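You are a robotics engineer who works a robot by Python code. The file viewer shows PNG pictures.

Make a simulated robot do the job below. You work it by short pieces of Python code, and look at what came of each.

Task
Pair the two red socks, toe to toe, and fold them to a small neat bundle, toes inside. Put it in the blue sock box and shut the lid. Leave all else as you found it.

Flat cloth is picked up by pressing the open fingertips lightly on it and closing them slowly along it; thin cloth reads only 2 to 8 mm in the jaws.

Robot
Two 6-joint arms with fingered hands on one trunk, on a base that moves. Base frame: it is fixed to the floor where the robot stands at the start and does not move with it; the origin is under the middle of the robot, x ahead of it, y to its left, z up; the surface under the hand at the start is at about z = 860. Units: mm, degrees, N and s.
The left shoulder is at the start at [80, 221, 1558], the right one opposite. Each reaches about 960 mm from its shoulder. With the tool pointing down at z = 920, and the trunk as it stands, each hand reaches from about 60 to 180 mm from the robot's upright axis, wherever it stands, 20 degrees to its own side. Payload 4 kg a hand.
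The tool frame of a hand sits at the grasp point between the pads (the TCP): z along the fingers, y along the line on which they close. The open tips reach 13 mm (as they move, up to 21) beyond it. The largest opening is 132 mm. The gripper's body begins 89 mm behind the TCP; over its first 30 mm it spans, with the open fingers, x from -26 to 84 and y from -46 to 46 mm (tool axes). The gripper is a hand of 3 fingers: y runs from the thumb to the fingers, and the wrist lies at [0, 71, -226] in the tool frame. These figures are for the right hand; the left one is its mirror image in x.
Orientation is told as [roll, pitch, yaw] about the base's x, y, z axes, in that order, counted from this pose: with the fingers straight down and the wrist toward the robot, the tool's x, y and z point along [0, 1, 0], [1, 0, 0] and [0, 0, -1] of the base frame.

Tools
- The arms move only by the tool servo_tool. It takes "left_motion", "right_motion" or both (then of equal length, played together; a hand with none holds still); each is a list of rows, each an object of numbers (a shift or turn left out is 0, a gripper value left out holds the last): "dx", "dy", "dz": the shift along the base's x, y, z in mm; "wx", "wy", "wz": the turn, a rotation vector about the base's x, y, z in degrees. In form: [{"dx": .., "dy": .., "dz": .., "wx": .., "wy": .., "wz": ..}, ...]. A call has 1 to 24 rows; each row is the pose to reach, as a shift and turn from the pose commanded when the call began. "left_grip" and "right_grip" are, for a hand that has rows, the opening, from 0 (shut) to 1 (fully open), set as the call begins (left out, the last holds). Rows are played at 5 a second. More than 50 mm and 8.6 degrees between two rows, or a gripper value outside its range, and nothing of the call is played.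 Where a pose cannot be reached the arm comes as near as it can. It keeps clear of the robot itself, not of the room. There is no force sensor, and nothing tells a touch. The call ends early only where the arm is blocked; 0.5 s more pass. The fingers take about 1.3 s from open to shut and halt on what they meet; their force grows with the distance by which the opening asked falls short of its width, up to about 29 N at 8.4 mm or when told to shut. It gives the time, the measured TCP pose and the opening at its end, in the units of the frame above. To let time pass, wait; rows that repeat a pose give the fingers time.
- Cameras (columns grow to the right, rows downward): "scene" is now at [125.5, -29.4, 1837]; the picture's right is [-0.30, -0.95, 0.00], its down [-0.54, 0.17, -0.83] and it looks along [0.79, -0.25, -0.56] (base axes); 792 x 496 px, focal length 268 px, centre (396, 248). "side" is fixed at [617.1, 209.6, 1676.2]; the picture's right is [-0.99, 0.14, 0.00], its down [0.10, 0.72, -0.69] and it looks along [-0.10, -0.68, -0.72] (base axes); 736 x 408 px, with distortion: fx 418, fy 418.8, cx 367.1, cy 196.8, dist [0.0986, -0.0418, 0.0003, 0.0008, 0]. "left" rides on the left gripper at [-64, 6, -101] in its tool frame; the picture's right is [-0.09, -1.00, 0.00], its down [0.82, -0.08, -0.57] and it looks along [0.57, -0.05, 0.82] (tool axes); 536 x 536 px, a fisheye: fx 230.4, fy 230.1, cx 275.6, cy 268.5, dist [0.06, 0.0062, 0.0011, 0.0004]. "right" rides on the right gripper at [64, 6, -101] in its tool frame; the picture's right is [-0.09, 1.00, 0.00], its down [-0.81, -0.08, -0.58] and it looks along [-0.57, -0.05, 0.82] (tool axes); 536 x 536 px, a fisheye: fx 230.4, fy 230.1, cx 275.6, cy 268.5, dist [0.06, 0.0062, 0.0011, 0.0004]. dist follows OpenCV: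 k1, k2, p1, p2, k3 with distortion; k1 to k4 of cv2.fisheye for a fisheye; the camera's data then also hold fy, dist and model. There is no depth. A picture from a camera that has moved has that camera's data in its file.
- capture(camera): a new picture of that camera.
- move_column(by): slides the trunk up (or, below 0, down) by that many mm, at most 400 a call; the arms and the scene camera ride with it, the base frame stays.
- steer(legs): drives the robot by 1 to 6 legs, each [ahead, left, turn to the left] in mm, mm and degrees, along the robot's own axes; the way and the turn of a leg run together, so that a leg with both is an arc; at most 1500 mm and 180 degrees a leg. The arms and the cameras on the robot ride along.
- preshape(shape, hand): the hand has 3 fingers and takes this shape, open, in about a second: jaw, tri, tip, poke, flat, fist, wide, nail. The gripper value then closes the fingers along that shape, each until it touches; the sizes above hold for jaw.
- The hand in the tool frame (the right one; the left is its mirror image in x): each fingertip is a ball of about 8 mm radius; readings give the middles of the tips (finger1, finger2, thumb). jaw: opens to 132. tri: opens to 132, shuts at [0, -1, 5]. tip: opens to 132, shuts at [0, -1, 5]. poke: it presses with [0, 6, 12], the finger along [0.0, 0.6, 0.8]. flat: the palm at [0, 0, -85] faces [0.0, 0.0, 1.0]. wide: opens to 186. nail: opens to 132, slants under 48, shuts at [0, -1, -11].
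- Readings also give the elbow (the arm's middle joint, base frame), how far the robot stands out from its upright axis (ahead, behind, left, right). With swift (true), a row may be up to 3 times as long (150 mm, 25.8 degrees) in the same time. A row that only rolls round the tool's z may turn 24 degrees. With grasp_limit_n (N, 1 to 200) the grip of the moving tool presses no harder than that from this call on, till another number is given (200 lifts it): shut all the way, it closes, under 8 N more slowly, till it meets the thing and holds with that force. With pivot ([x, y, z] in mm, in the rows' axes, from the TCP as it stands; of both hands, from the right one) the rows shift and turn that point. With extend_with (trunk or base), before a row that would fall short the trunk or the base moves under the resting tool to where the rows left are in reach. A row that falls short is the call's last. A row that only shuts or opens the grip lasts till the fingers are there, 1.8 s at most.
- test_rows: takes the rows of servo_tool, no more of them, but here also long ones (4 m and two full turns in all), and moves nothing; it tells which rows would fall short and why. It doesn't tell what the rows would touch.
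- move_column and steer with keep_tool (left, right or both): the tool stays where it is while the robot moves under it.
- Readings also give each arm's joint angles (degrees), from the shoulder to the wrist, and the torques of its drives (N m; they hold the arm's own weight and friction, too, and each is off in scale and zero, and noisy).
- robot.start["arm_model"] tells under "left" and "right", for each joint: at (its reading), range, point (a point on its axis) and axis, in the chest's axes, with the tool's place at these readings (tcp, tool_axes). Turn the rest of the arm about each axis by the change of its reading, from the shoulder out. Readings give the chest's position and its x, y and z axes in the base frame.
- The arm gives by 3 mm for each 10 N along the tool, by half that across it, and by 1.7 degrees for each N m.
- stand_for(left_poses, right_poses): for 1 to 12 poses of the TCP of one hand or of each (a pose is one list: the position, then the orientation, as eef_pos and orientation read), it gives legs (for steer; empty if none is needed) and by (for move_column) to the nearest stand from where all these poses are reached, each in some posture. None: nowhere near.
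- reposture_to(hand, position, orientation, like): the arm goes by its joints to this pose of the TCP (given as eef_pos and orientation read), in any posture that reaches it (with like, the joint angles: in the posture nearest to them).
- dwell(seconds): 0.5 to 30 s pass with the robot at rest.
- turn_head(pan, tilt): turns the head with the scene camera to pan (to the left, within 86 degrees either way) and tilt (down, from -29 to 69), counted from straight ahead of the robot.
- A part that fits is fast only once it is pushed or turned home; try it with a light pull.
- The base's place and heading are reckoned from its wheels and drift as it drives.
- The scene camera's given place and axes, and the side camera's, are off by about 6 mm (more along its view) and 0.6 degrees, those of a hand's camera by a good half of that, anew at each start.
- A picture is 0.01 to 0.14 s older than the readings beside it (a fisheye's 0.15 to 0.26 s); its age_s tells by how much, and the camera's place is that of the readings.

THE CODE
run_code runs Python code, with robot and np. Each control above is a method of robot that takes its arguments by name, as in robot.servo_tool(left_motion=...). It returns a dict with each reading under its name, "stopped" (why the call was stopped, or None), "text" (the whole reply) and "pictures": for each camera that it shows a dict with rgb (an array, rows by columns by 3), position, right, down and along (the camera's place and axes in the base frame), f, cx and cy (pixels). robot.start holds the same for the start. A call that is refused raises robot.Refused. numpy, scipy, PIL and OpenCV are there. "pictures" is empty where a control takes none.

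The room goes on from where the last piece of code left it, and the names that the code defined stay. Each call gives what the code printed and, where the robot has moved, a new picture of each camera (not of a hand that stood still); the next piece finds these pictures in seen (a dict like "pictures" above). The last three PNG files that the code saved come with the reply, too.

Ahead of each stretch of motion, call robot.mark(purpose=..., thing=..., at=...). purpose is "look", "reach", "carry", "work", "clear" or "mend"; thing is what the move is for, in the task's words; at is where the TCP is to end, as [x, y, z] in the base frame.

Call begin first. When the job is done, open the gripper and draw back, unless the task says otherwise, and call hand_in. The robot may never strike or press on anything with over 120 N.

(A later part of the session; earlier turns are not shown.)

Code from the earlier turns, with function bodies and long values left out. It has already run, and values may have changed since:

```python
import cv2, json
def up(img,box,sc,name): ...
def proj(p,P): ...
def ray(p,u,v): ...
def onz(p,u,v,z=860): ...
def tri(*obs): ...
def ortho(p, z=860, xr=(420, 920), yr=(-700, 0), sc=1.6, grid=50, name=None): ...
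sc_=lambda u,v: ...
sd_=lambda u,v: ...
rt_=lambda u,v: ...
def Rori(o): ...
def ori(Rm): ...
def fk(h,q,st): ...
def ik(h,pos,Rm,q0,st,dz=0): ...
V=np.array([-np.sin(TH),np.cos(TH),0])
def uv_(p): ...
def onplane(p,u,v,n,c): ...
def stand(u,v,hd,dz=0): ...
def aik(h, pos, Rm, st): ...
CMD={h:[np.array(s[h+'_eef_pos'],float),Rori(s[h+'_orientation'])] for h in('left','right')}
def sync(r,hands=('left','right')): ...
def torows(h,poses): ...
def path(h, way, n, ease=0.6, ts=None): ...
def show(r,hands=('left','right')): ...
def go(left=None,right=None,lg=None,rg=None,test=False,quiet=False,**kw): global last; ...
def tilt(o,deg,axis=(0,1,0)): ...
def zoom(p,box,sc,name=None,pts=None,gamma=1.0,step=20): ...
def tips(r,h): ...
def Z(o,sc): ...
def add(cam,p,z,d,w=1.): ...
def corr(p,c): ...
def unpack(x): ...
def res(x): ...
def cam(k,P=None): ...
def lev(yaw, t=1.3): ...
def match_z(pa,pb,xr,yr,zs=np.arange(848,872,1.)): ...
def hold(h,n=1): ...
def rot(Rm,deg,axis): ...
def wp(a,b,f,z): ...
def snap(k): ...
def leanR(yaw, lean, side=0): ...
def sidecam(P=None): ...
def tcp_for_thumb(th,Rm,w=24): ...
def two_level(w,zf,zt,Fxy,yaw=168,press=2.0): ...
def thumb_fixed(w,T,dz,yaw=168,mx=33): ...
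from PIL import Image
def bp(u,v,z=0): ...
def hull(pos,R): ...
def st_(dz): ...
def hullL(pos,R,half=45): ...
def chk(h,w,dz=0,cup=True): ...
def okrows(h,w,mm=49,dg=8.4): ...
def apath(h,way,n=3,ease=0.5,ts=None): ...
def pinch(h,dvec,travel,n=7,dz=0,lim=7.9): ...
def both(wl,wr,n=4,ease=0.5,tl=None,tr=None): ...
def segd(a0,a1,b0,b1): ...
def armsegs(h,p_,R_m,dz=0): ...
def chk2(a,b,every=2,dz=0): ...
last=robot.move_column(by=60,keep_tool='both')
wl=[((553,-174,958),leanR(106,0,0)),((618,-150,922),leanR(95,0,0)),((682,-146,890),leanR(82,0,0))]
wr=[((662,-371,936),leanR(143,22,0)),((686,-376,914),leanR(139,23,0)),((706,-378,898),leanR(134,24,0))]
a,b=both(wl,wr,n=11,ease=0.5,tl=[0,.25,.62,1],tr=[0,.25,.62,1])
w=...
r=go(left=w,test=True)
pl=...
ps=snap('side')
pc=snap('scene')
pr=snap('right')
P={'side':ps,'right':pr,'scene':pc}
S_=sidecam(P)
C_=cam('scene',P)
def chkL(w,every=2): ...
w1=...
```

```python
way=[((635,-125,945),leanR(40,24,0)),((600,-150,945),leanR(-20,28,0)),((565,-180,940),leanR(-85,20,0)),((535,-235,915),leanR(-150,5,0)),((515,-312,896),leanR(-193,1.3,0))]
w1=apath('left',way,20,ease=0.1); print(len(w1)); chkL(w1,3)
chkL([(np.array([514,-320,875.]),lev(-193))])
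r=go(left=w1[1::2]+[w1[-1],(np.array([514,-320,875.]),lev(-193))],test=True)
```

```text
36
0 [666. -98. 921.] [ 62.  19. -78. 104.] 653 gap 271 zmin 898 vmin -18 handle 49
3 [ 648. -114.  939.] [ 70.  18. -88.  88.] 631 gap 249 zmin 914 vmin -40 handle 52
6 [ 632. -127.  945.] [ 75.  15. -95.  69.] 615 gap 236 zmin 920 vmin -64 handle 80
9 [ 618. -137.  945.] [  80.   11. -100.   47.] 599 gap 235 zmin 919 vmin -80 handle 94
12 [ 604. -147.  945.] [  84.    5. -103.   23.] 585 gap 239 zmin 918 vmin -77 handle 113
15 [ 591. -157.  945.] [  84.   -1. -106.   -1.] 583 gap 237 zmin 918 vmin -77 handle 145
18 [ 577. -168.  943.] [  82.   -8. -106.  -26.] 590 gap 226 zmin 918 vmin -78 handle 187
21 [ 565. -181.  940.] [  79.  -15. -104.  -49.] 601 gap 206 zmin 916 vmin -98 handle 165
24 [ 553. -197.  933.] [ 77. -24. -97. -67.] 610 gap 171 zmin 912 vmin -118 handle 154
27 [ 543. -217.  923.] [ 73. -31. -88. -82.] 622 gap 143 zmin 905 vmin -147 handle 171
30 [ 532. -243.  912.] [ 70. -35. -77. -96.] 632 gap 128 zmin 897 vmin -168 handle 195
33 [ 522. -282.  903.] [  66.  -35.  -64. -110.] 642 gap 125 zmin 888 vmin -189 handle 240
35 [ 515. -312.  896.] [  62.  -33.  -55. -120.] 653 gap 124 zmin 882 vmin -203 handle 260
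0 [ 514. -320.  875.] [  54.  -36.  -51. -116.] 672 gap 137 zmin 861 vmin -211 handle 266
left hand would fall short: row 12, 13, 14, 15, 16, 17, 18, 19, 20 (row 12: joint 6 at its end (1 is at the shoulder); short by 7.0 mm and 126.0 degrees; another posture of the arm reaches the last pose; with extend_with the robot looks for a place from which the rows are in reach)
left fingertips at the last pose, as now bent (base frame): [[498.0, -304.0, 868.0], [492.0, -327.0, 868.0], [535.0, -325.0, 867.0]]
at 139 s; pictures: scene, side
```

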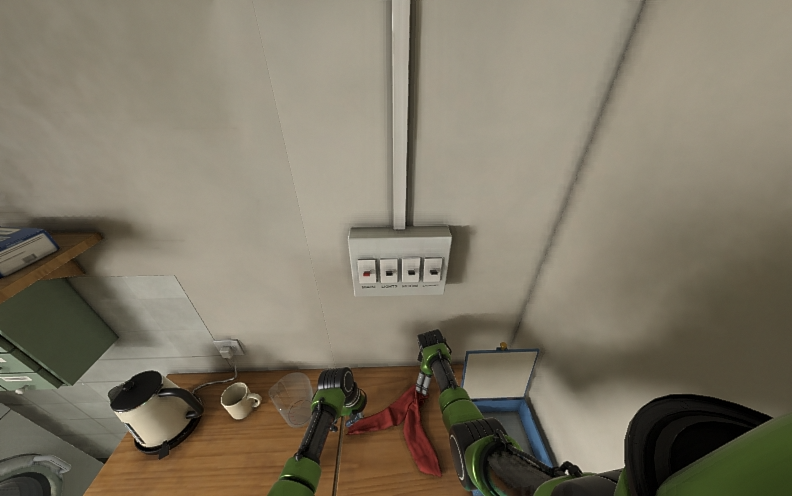

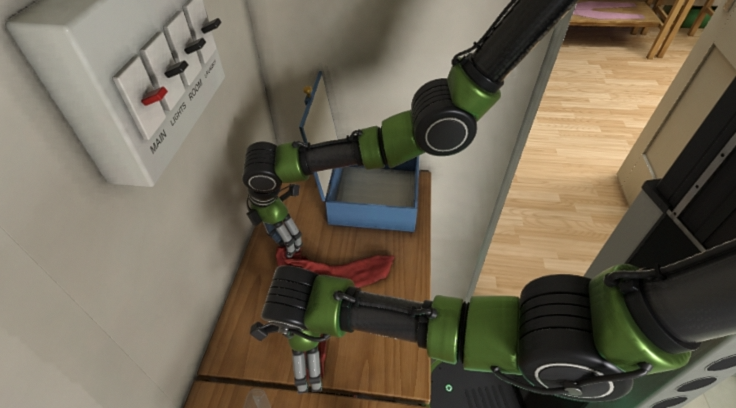

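```python
robot.mark(purpose='reach',thing="the second red sock's toe",at=[514,-320,875])
r=go(left=w1[:19],test=True)
if 'every row is in reach' in r['text']:
    go(left=w1[:19],lg=29/132,quiet=True)
    r=go(left=w1[19:]+[(np.array([514,-320,875.]),lev(-193))],test=True)
    if 'every row is in reach' in r['text']:
        go(left=w1[19:])
pl=snap('left'); L_=cam('left',{'left':pl})
zoom(pl,(130,100,460,380),3,'l.png',gamma=0.7)
ortho(L_,z=872,xr=(440,660),yr=(-400,-220),sc=5,name='o.png');
```

```text
every row is in reach
left fingertips at the last pose, as now bent (base frame): [[577.0, -192.0, 943.0], [599.0, -181.0, 944.0], [570.0, -153.0, 928.0]]
every row is in reach
left fingertips at the last pose, as now bent (base frame): [[496.0, -304.0, 868.0], [490.0, -327.0, 868.0], [537.0, -326.0, 867.0]]
t 146.9 stopped None
left [ 517.  -314.4  893.2] [ -0.1  -1.4 167.1] w 27.2 | cmd [ 515. -312.  896.] [  0.   -1.3 167. ]
   tips [[-12.3, 22.2, 5.3], [12.1, 23.6, 3.9], [-0.7, -23.5, 5.0]] q [-60.2, 17.0, 0.0, 61.6, -33.9, -54.9, -119.2] tq [-0.15, 16.66, -0.79, 7.51, -0.48, 0.3, -0.14]
at 147 s; pictures: scene, left, side, l.png, o.png
```

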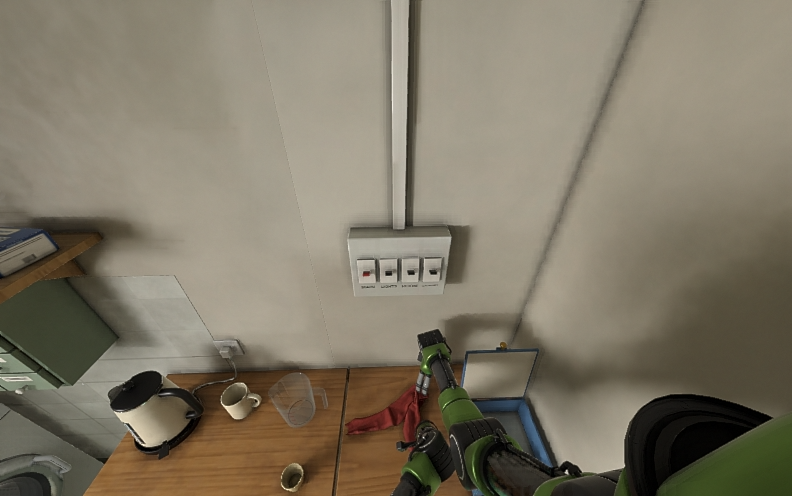

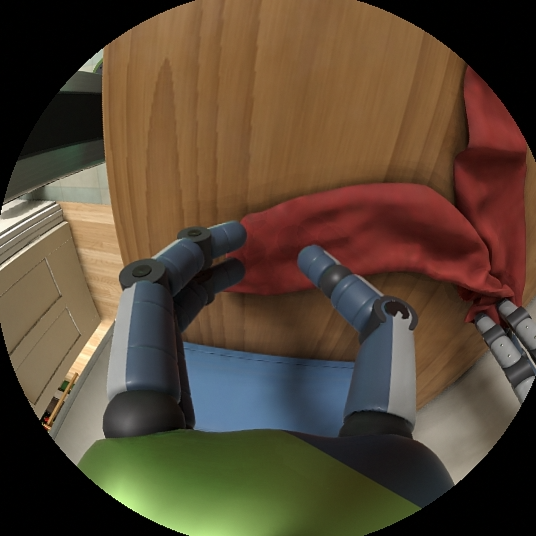

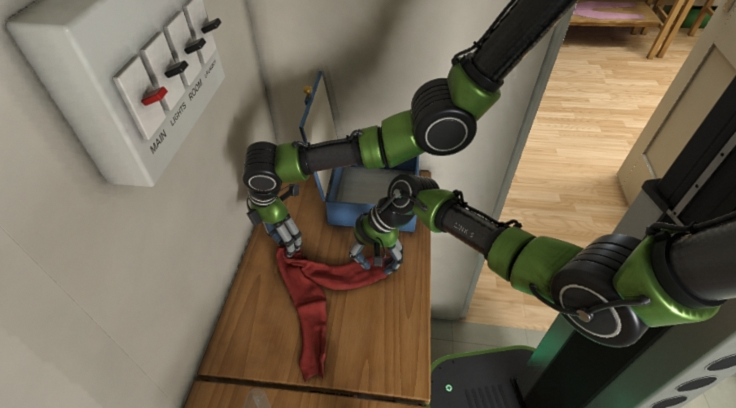

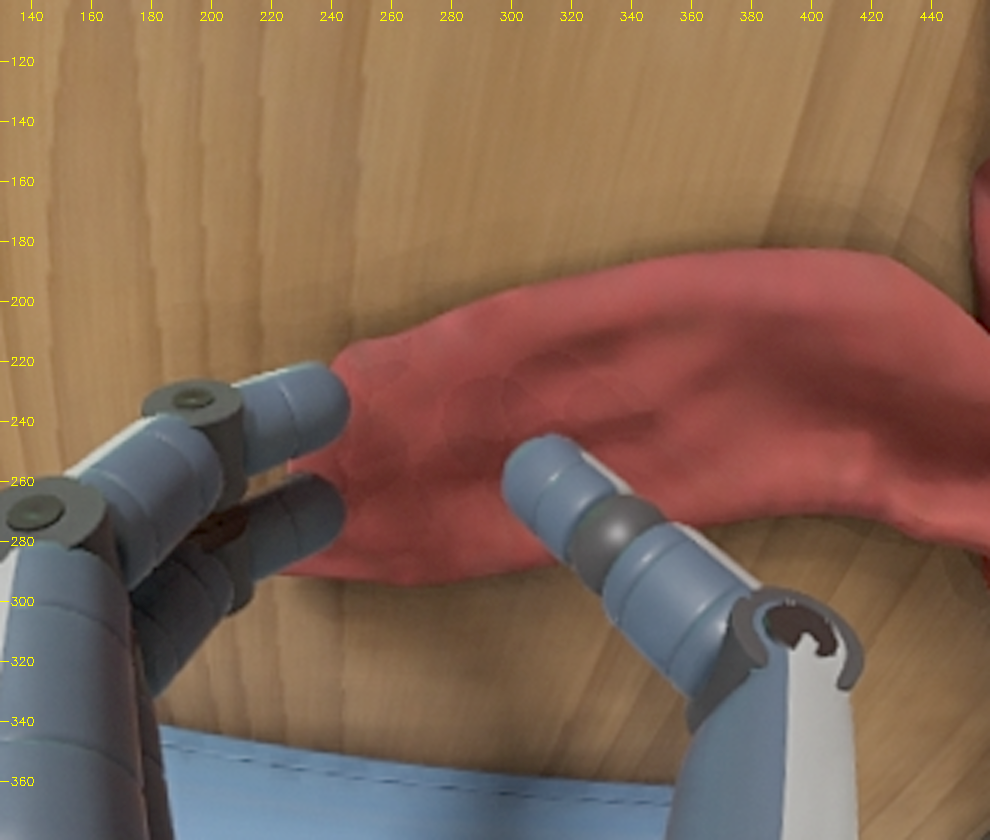

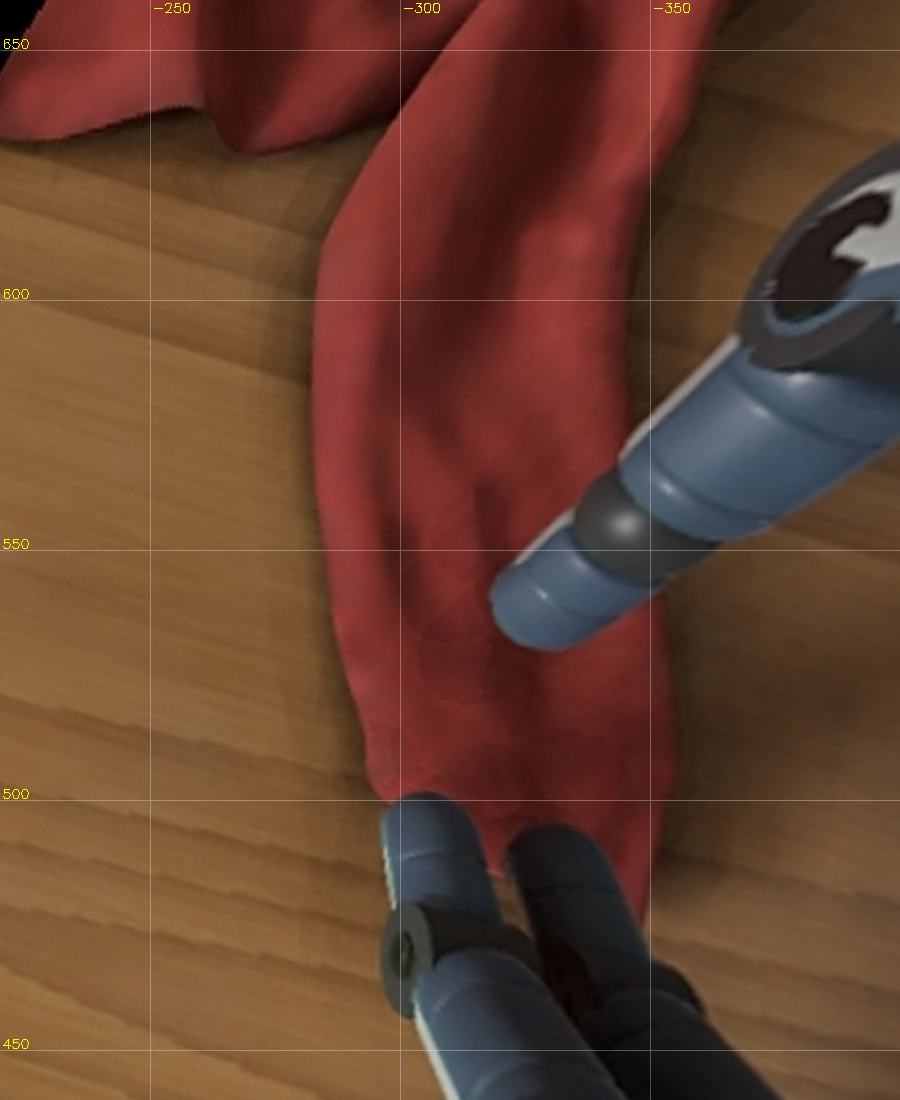

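```python
w=apath('left',[((515.5,-319,888),leanR(171,3,0)),((516,-320.5,876.8),leanR(172,4,0))],4,ease=0.7)
r=go(left=w,test=True)
if 'every row is in reach' in r['text']:
    go(left=w); print(tips(last,'left'))
    zz=last['left_eef_pos'][2]
    if 875<zz<881:
        yaw=172; d_=np.array([np.cos(np.radians(yaw)),np.sin(np.radians(yaw)),0])
        pinch('left',-d_,11,n=7); print(tips(last,'left'))
pl=snap('left'); zoom(pl,(150,130,440,340),4,'l.png',gamma=0.75);
```

```text
every row is in reach
left fingertips at the last pose, as now bent (base frame): [[496.0, -306.0, 871.0], [492.0, -330.0, 871.0], [539.0, -324.0, 868.0]]
t 148.3 stopped None
left [ 518.4 -322.8  876.5] [  0.2  -3.8 172.1] w 28.7 | cmd [ 516.  -320.5  876.8] [  0.  -4. 172.]
   tips [[-12.3, 22.2, 5.3], [12.1, 23.6, 3.9], [0.1, -21.6, 4.0]] q [-60.0, 21.6, 0.0, 52.4, -34.5, -54.6, -112.7] tq [-1.38, 14.61, -0.79, 3.76, 0.14, 0.22, 0.0]
[[ 497.8 -307.5  872.6]
 [ 493.2 -331.5  874.2]
 [ 539.5 -325.8  871.1]]
t 150.3 stopped None
left [ 529.6 -325.1  876.8] [  0.2  -4.1 172. ] w 0.0 | cmd [ 526.9 -322.   876.8] [  0.  -4. 172.]
   tips [[-12.1, 6.3, 7.0], [11.9, 7.6, 5.4], [-0.5, -7.9, 4.4]] q [-59.0, 23.2, 0.0, 49.9, -34.2, -53.5, -113.4] tq [0.48, 15.41, -0.82, 4.21, -0.7, 0.24, -0.08]
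[[ 524.6 -312.2  870.2]
 [ 520.1 -335.8  872. ]
 [ 537.2 -325.7  871.8]]
at 151 s; pictures: scene, left, side, l.png
```

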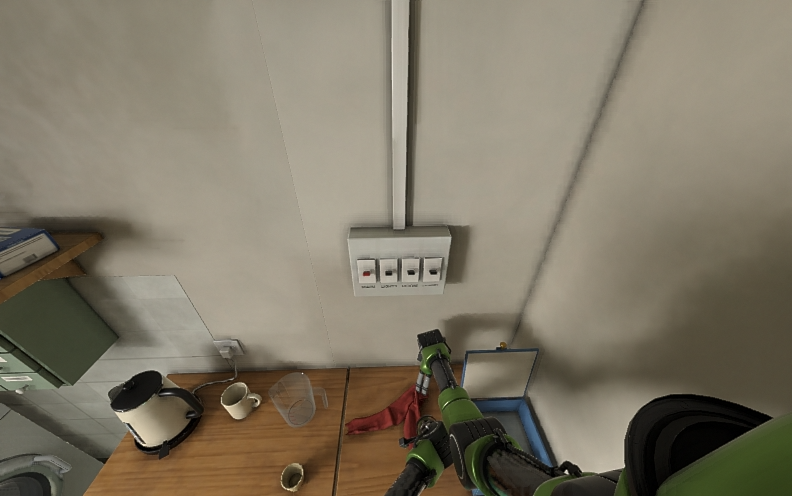

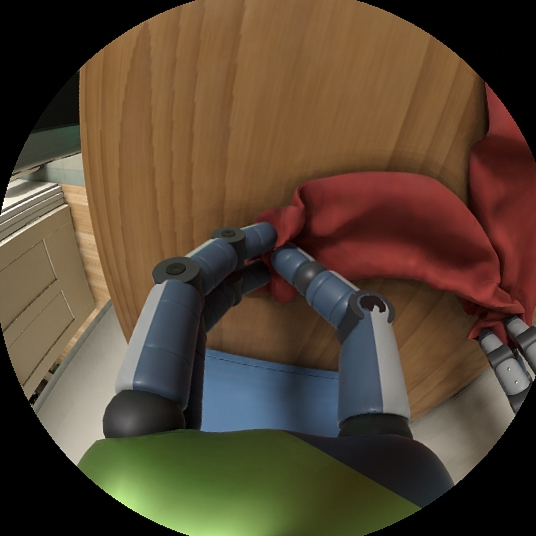

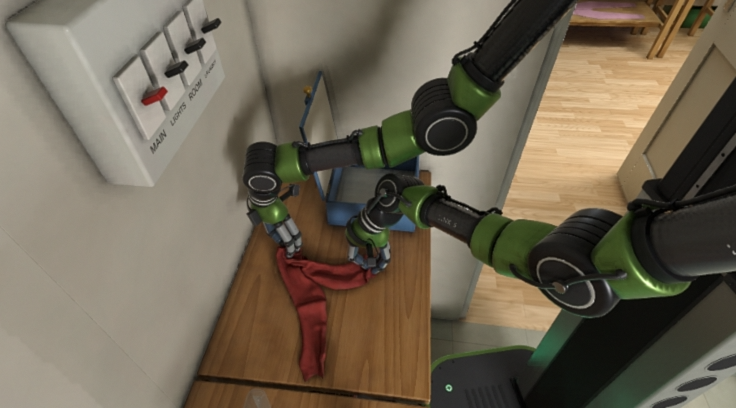

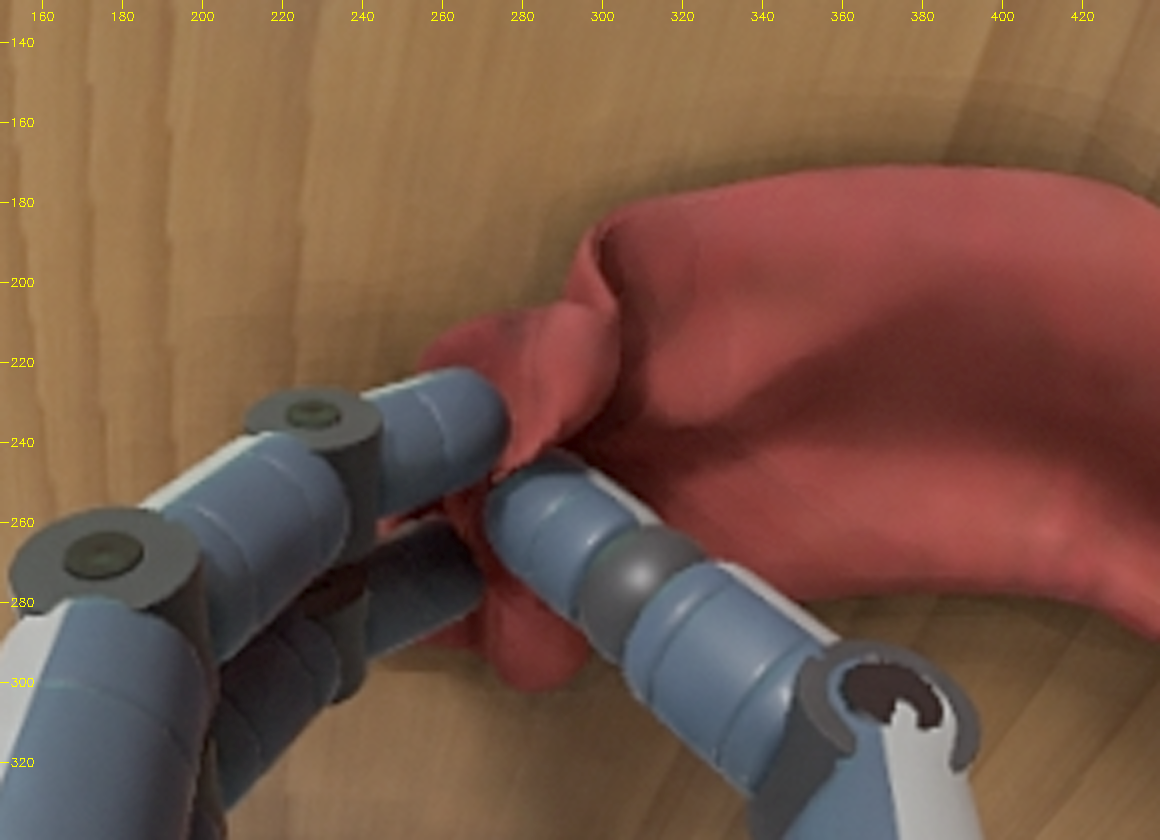

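```python
OFF=np.array([2,-2.5,-2.8])
way=[((536,-282,900),leanR(-186,5,0)),((568,-250,945),leanR(-155,22,0)),((610,-225,985),leanR(-122,30,0))]
w=apath('left',way,10,ease=0.4); print(len(w)); chkL(w,2); print([round(np.linalg.norm(p_+OFF-np.array(last['right_eef_pos']))) for p_,_ in w])
r=go(left=w,test=True)
robot.mark(purpose='carry',thing='second red sock, onto the first',at=[670,-186,888])
if 'every row is in reach' in r['text']:
    go(left=w,lg=0,grasp_limit_n=20)
    pl=snap('left'); ps=snap('side'); pc=snap('scene'); pr=snap('right')
    Image.fromarray((255*(cv2.resize(pl['rgb'],None,fx=2,fy=2,interpolation=cv2.INTER_CUBIC)/255.)**0.75).astype(np.uint8)).save('l.png')
    zoom(ps,(260,220,400,390),6,'s.png',gamma=0.8)
    zoom(pc,(330,360,470,480),7,'c.png',gamma=0.7)
```

```text
12
0 [ 532. -296.  891.] [  60.  -31.  -57. -119.] 660 gap 123 zmin 875 vmin -190 handle 236
2 [ 544. -270.  914.] [  66.  -26.  -65. -120.] 642 gap 120 zmin 896 vmin -170 handle 210
4 [ 556. -258.  931.] [  66.  -21.  -74. -115.] 643 gap 123 zmin 910 vmin -164 handle 187
6 [ 571. -248.  949.] [  65.  -16.  -81. -108.] 645 gap 143 zmin 924 vmin -155 handle 165
8 [ 588. -236.  966.] [ 68. -14. -87. -99.] 636 gap 172 zmin 940 vmin -140 handle 149
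10 [ 604. -228.  980.] [ 70. -11. -91. -91.] 630 gap 197 zmin 953 vmin -125 handle 133
11 [ 610. -225.  985.] [ 71. -10. -93. -88.] 628 gap 205 zmin 957 vmin -118 handle 125
[191, 194, 194, 194, 193, 192, 193, 194, 195, 196, 198, 199]
every row is in reach
left fingertips at the last pose, as now bent (base frame): [[596.0, -226.0, 981.0], [616.0, -239.0, 981.0], [613.0, -222.0, 974.0]]
t 153.6 stopped None
left [ 611.6 -224.4  981.9] [  -0.1  -30.2 -121.9] w 0.0 | cmd [ 610. -225.  985.] [   0.  -30. -122.]
   tips [[-12.2, 4.8, 6.5], [12.6, 4.8, 4.9], [-0.2, -6.7, 5.0]] q [-34.9, 21.0, 0.0, 71.7, -9.9, -93.1, -88.1] tq [0.37, 18.48, -0.74, 7.46, -0.14, -0.18, -0.08]
at 154 s; pictures: scene, left, side, l.png, s.png, c.png
```

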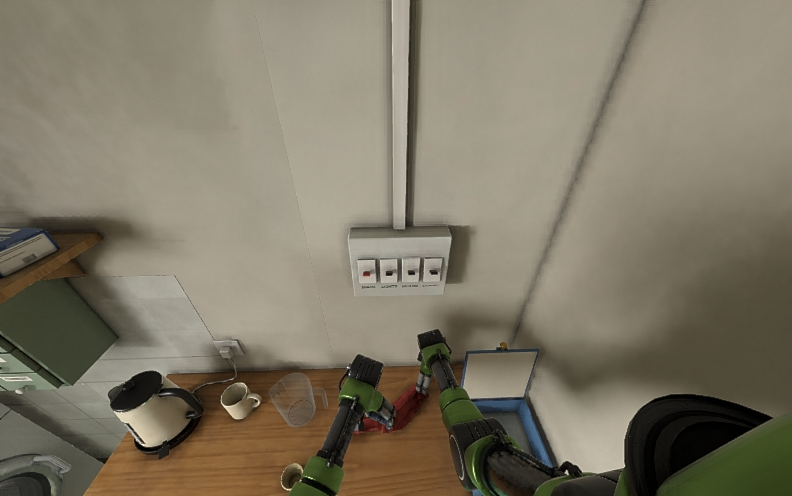

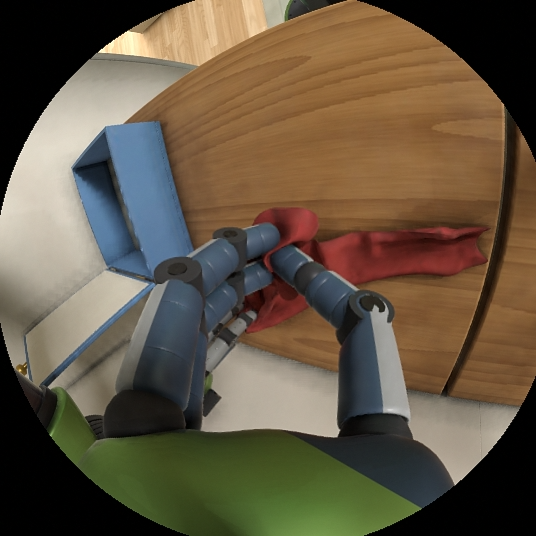

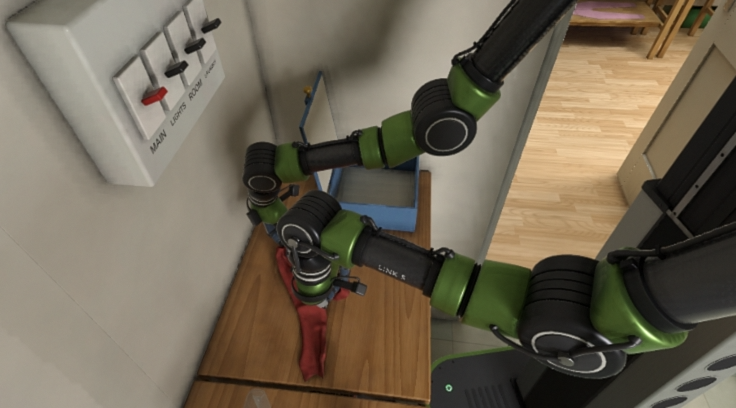

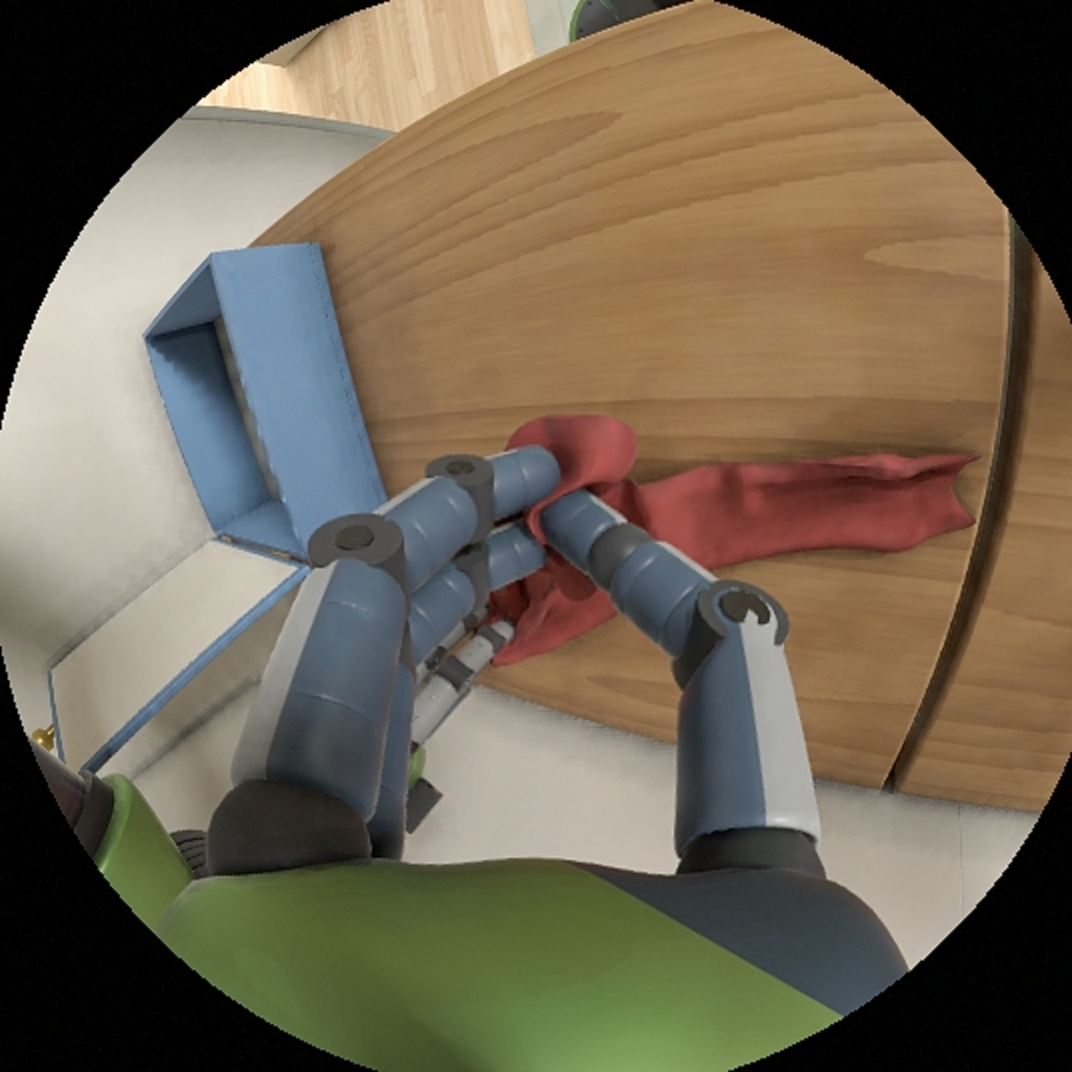

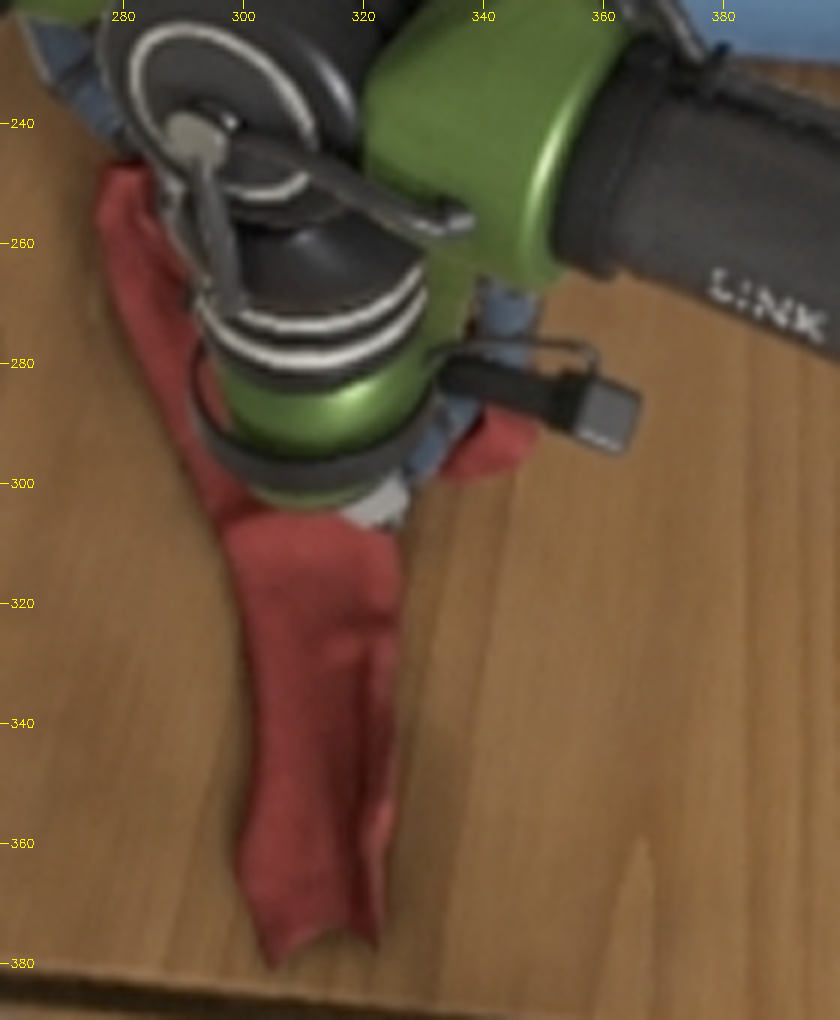

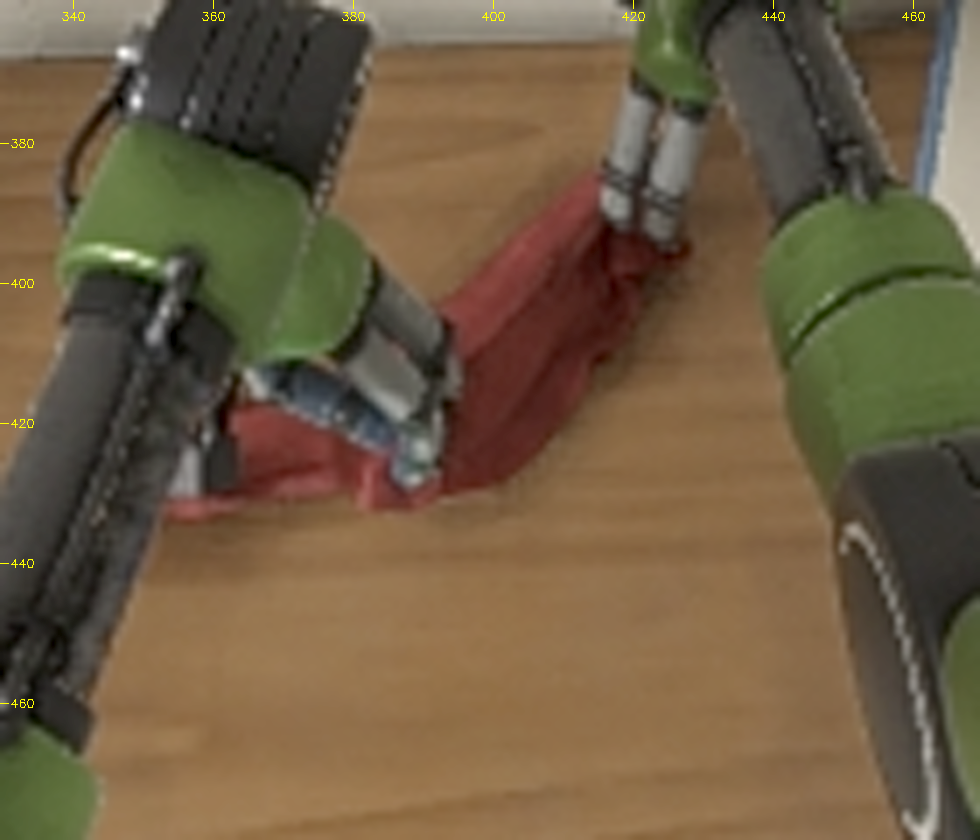

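```python
pr=snap('right'); zoom(pr,(200,130,520,400),4,'r.png',gamma=0.55)
S_=sidecam({'side':ps}); ortho(S_,z=868,xr=(580,780),yr=(-400,-70),sc=3.5,name='o.png')
L_=cam('left',{'left':pl}); ortho(L_,z=868,xr=(580,780),yr=(-400,-70),sc=3.5,name='o2.png');
```

```text
at 154 s; pictures: r.png, o.png, o2.png
```

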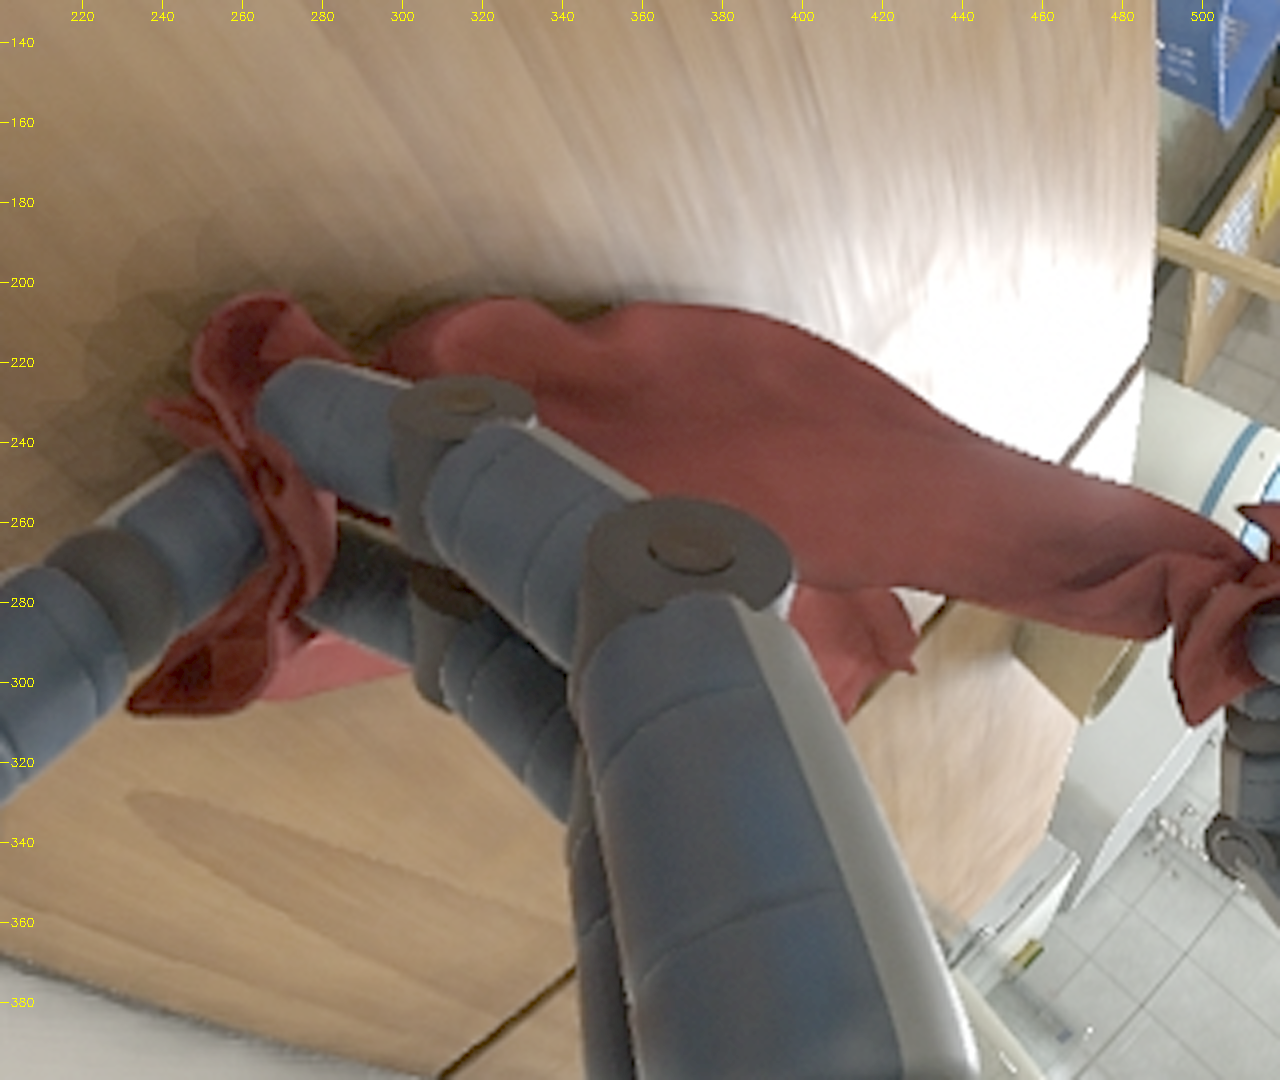

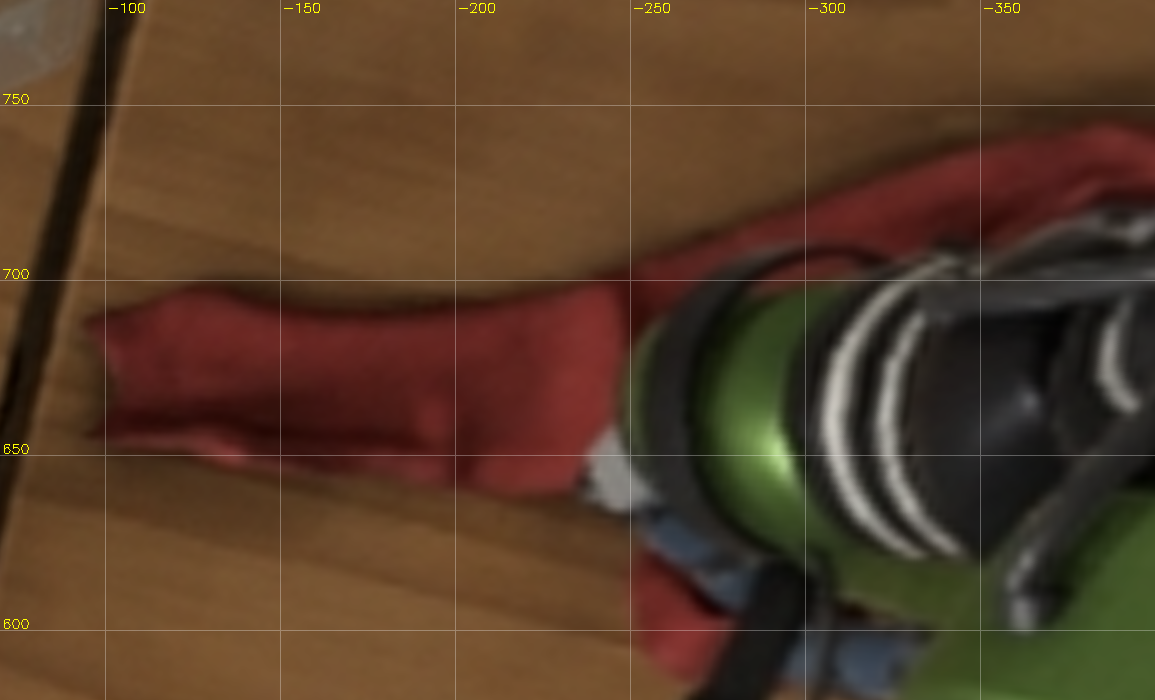

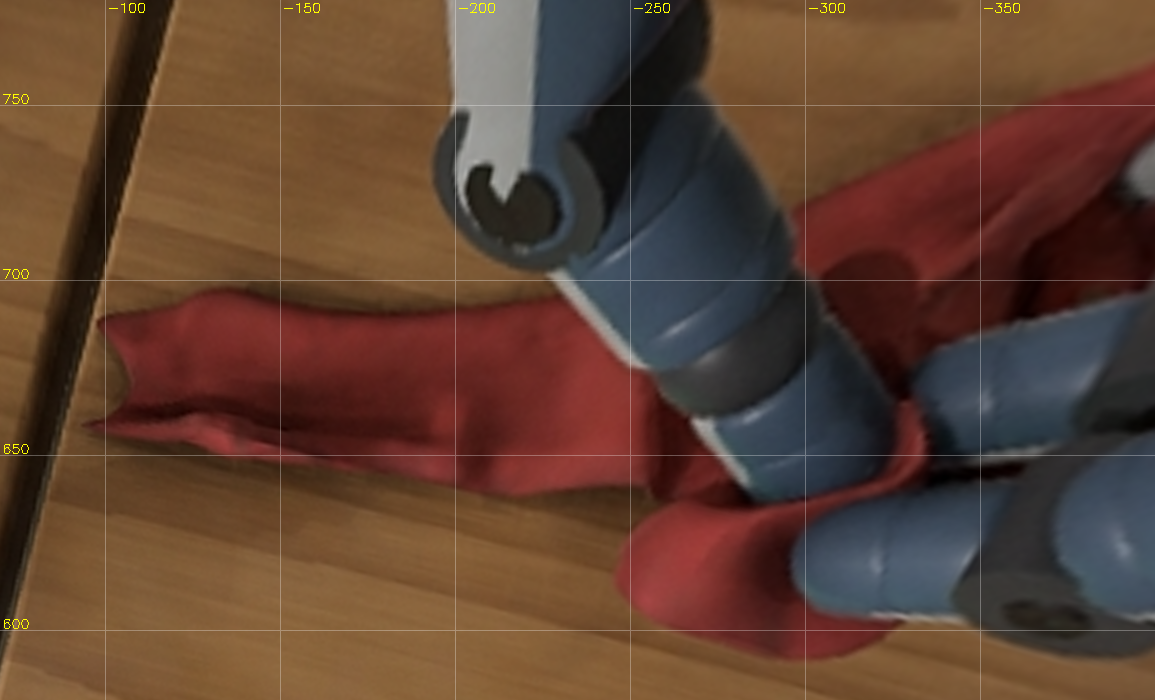

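```python
last=robot.move_column(by=-45,keep_tool='both'); show(last,['left','right']); print(last['chest position'])
way=[((630,-203,950),leanR(-110,24,0)),((655,-184,915),leanR(-99,16,0)),((668,-177,893),leanR(-93,10,0))]
w=apath('left',way,7,ease=0.5); chkL(w,2); print([round(np.linalg.norm(p_+OFF-np.array(last['right_eef_pos']))) for p_,_ in w])
r=go(left=w,test=True)
if 'every row is in reach' in r['text']:
    go(left=w)
    pl=snap('left'); ps=snap('side'); pc=snap('scene'); pr=snap('right')
    zoom(pl,(60,130,460,400),3,'l.png',gamma=0.7)
    zoom(pr,(200,130,520,400),4,'r.png',gamma=0.55)
    zoom(pc,(330,350,470,470),7,'c.png',gamma=0.7)
```

```text
t 154.9 stopped None
left [ 611.2 -224.3  982.1] [  -0.1  -30.2 -121.7] w 0.0 | cmd [ 610. -225.  985.] [   0.  -30. -122.]
   tips [[-12.2, 4.8, 6.5], [12.6, 4.8, 4.9], [-0.2, -6.7, 5.0]] q [-34.9, 20.9, 0.0, 79.3, -10.1, -100.4, -89.2] tq [-0.21, 19.15, -0.8, 7.2, 0.03, -0.16, -0.14]
right [ 704.4 -379.9  896.2] [ -0.3 -23.9 134. ] w 0.0 | cmd [ 706. -378.  898.] [  0. -24. 134.]
   tips [[11.0, 4.4, 5.8], [-12.6, 5.2, 5.4], [-0.4, -9.7, 4.6]] q [8.3, 21.1, 0.0, 65.5, -10.1, -73.8, -139.9] tq [0.84, 14.82, -1.38, 7.24, 0.08, -0.13, 0.05]
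[137.1, -111.9, 1528.3]
0 [ 615. -219.  976.] [  77.  -12. -100.  -87.] 608 gap 209 zmin 949 vmin -112 handle 116
2 [ 632. -201.  947.] [ 72. -16. -98. -77.] 624 gap 208 zmin 922 vmin -93 handle 90
4 [ 655. -184.  915.] [ 61. -22. -97. -66.] 656 gap 197 zmin 894 vmin -79 handle 67
6 [ 668. -177.  893.] [ 48. -25. -96. -57.] 686 gap 182 zmin 874 vmin -76 handle 58
[197, 196, 196, 197, 200, 202, 203]
every row is in reach
left fingertips at the last pose, as now bent (base frame): [[657.0, -182.0, 887.0], [681.0, -183.0, 888.0], [669.0, -170.0, 886.0]]
t 157.0 stopped None
left [ 669.9 -178.7  890.8] [  0.1 -10.  -93.1] w 0.0 | cmd [ 668. -177.  893.] [  0. -10. -93.]
   tips [[-12.2, 4.8, 6.5], [12.6, 4.8, 4.9], [-0.2, -6.7, 5.0]] q [-35.6, 30.2, 0.0, 49.9, -25.2, -96.2, -56.9] tq [-0.67, 21.72, -0.82, 6.31, -0.58, -0.32, -0.06]
at 157 s; pictures: scene, left, side, l.png, r.png, c.png
```

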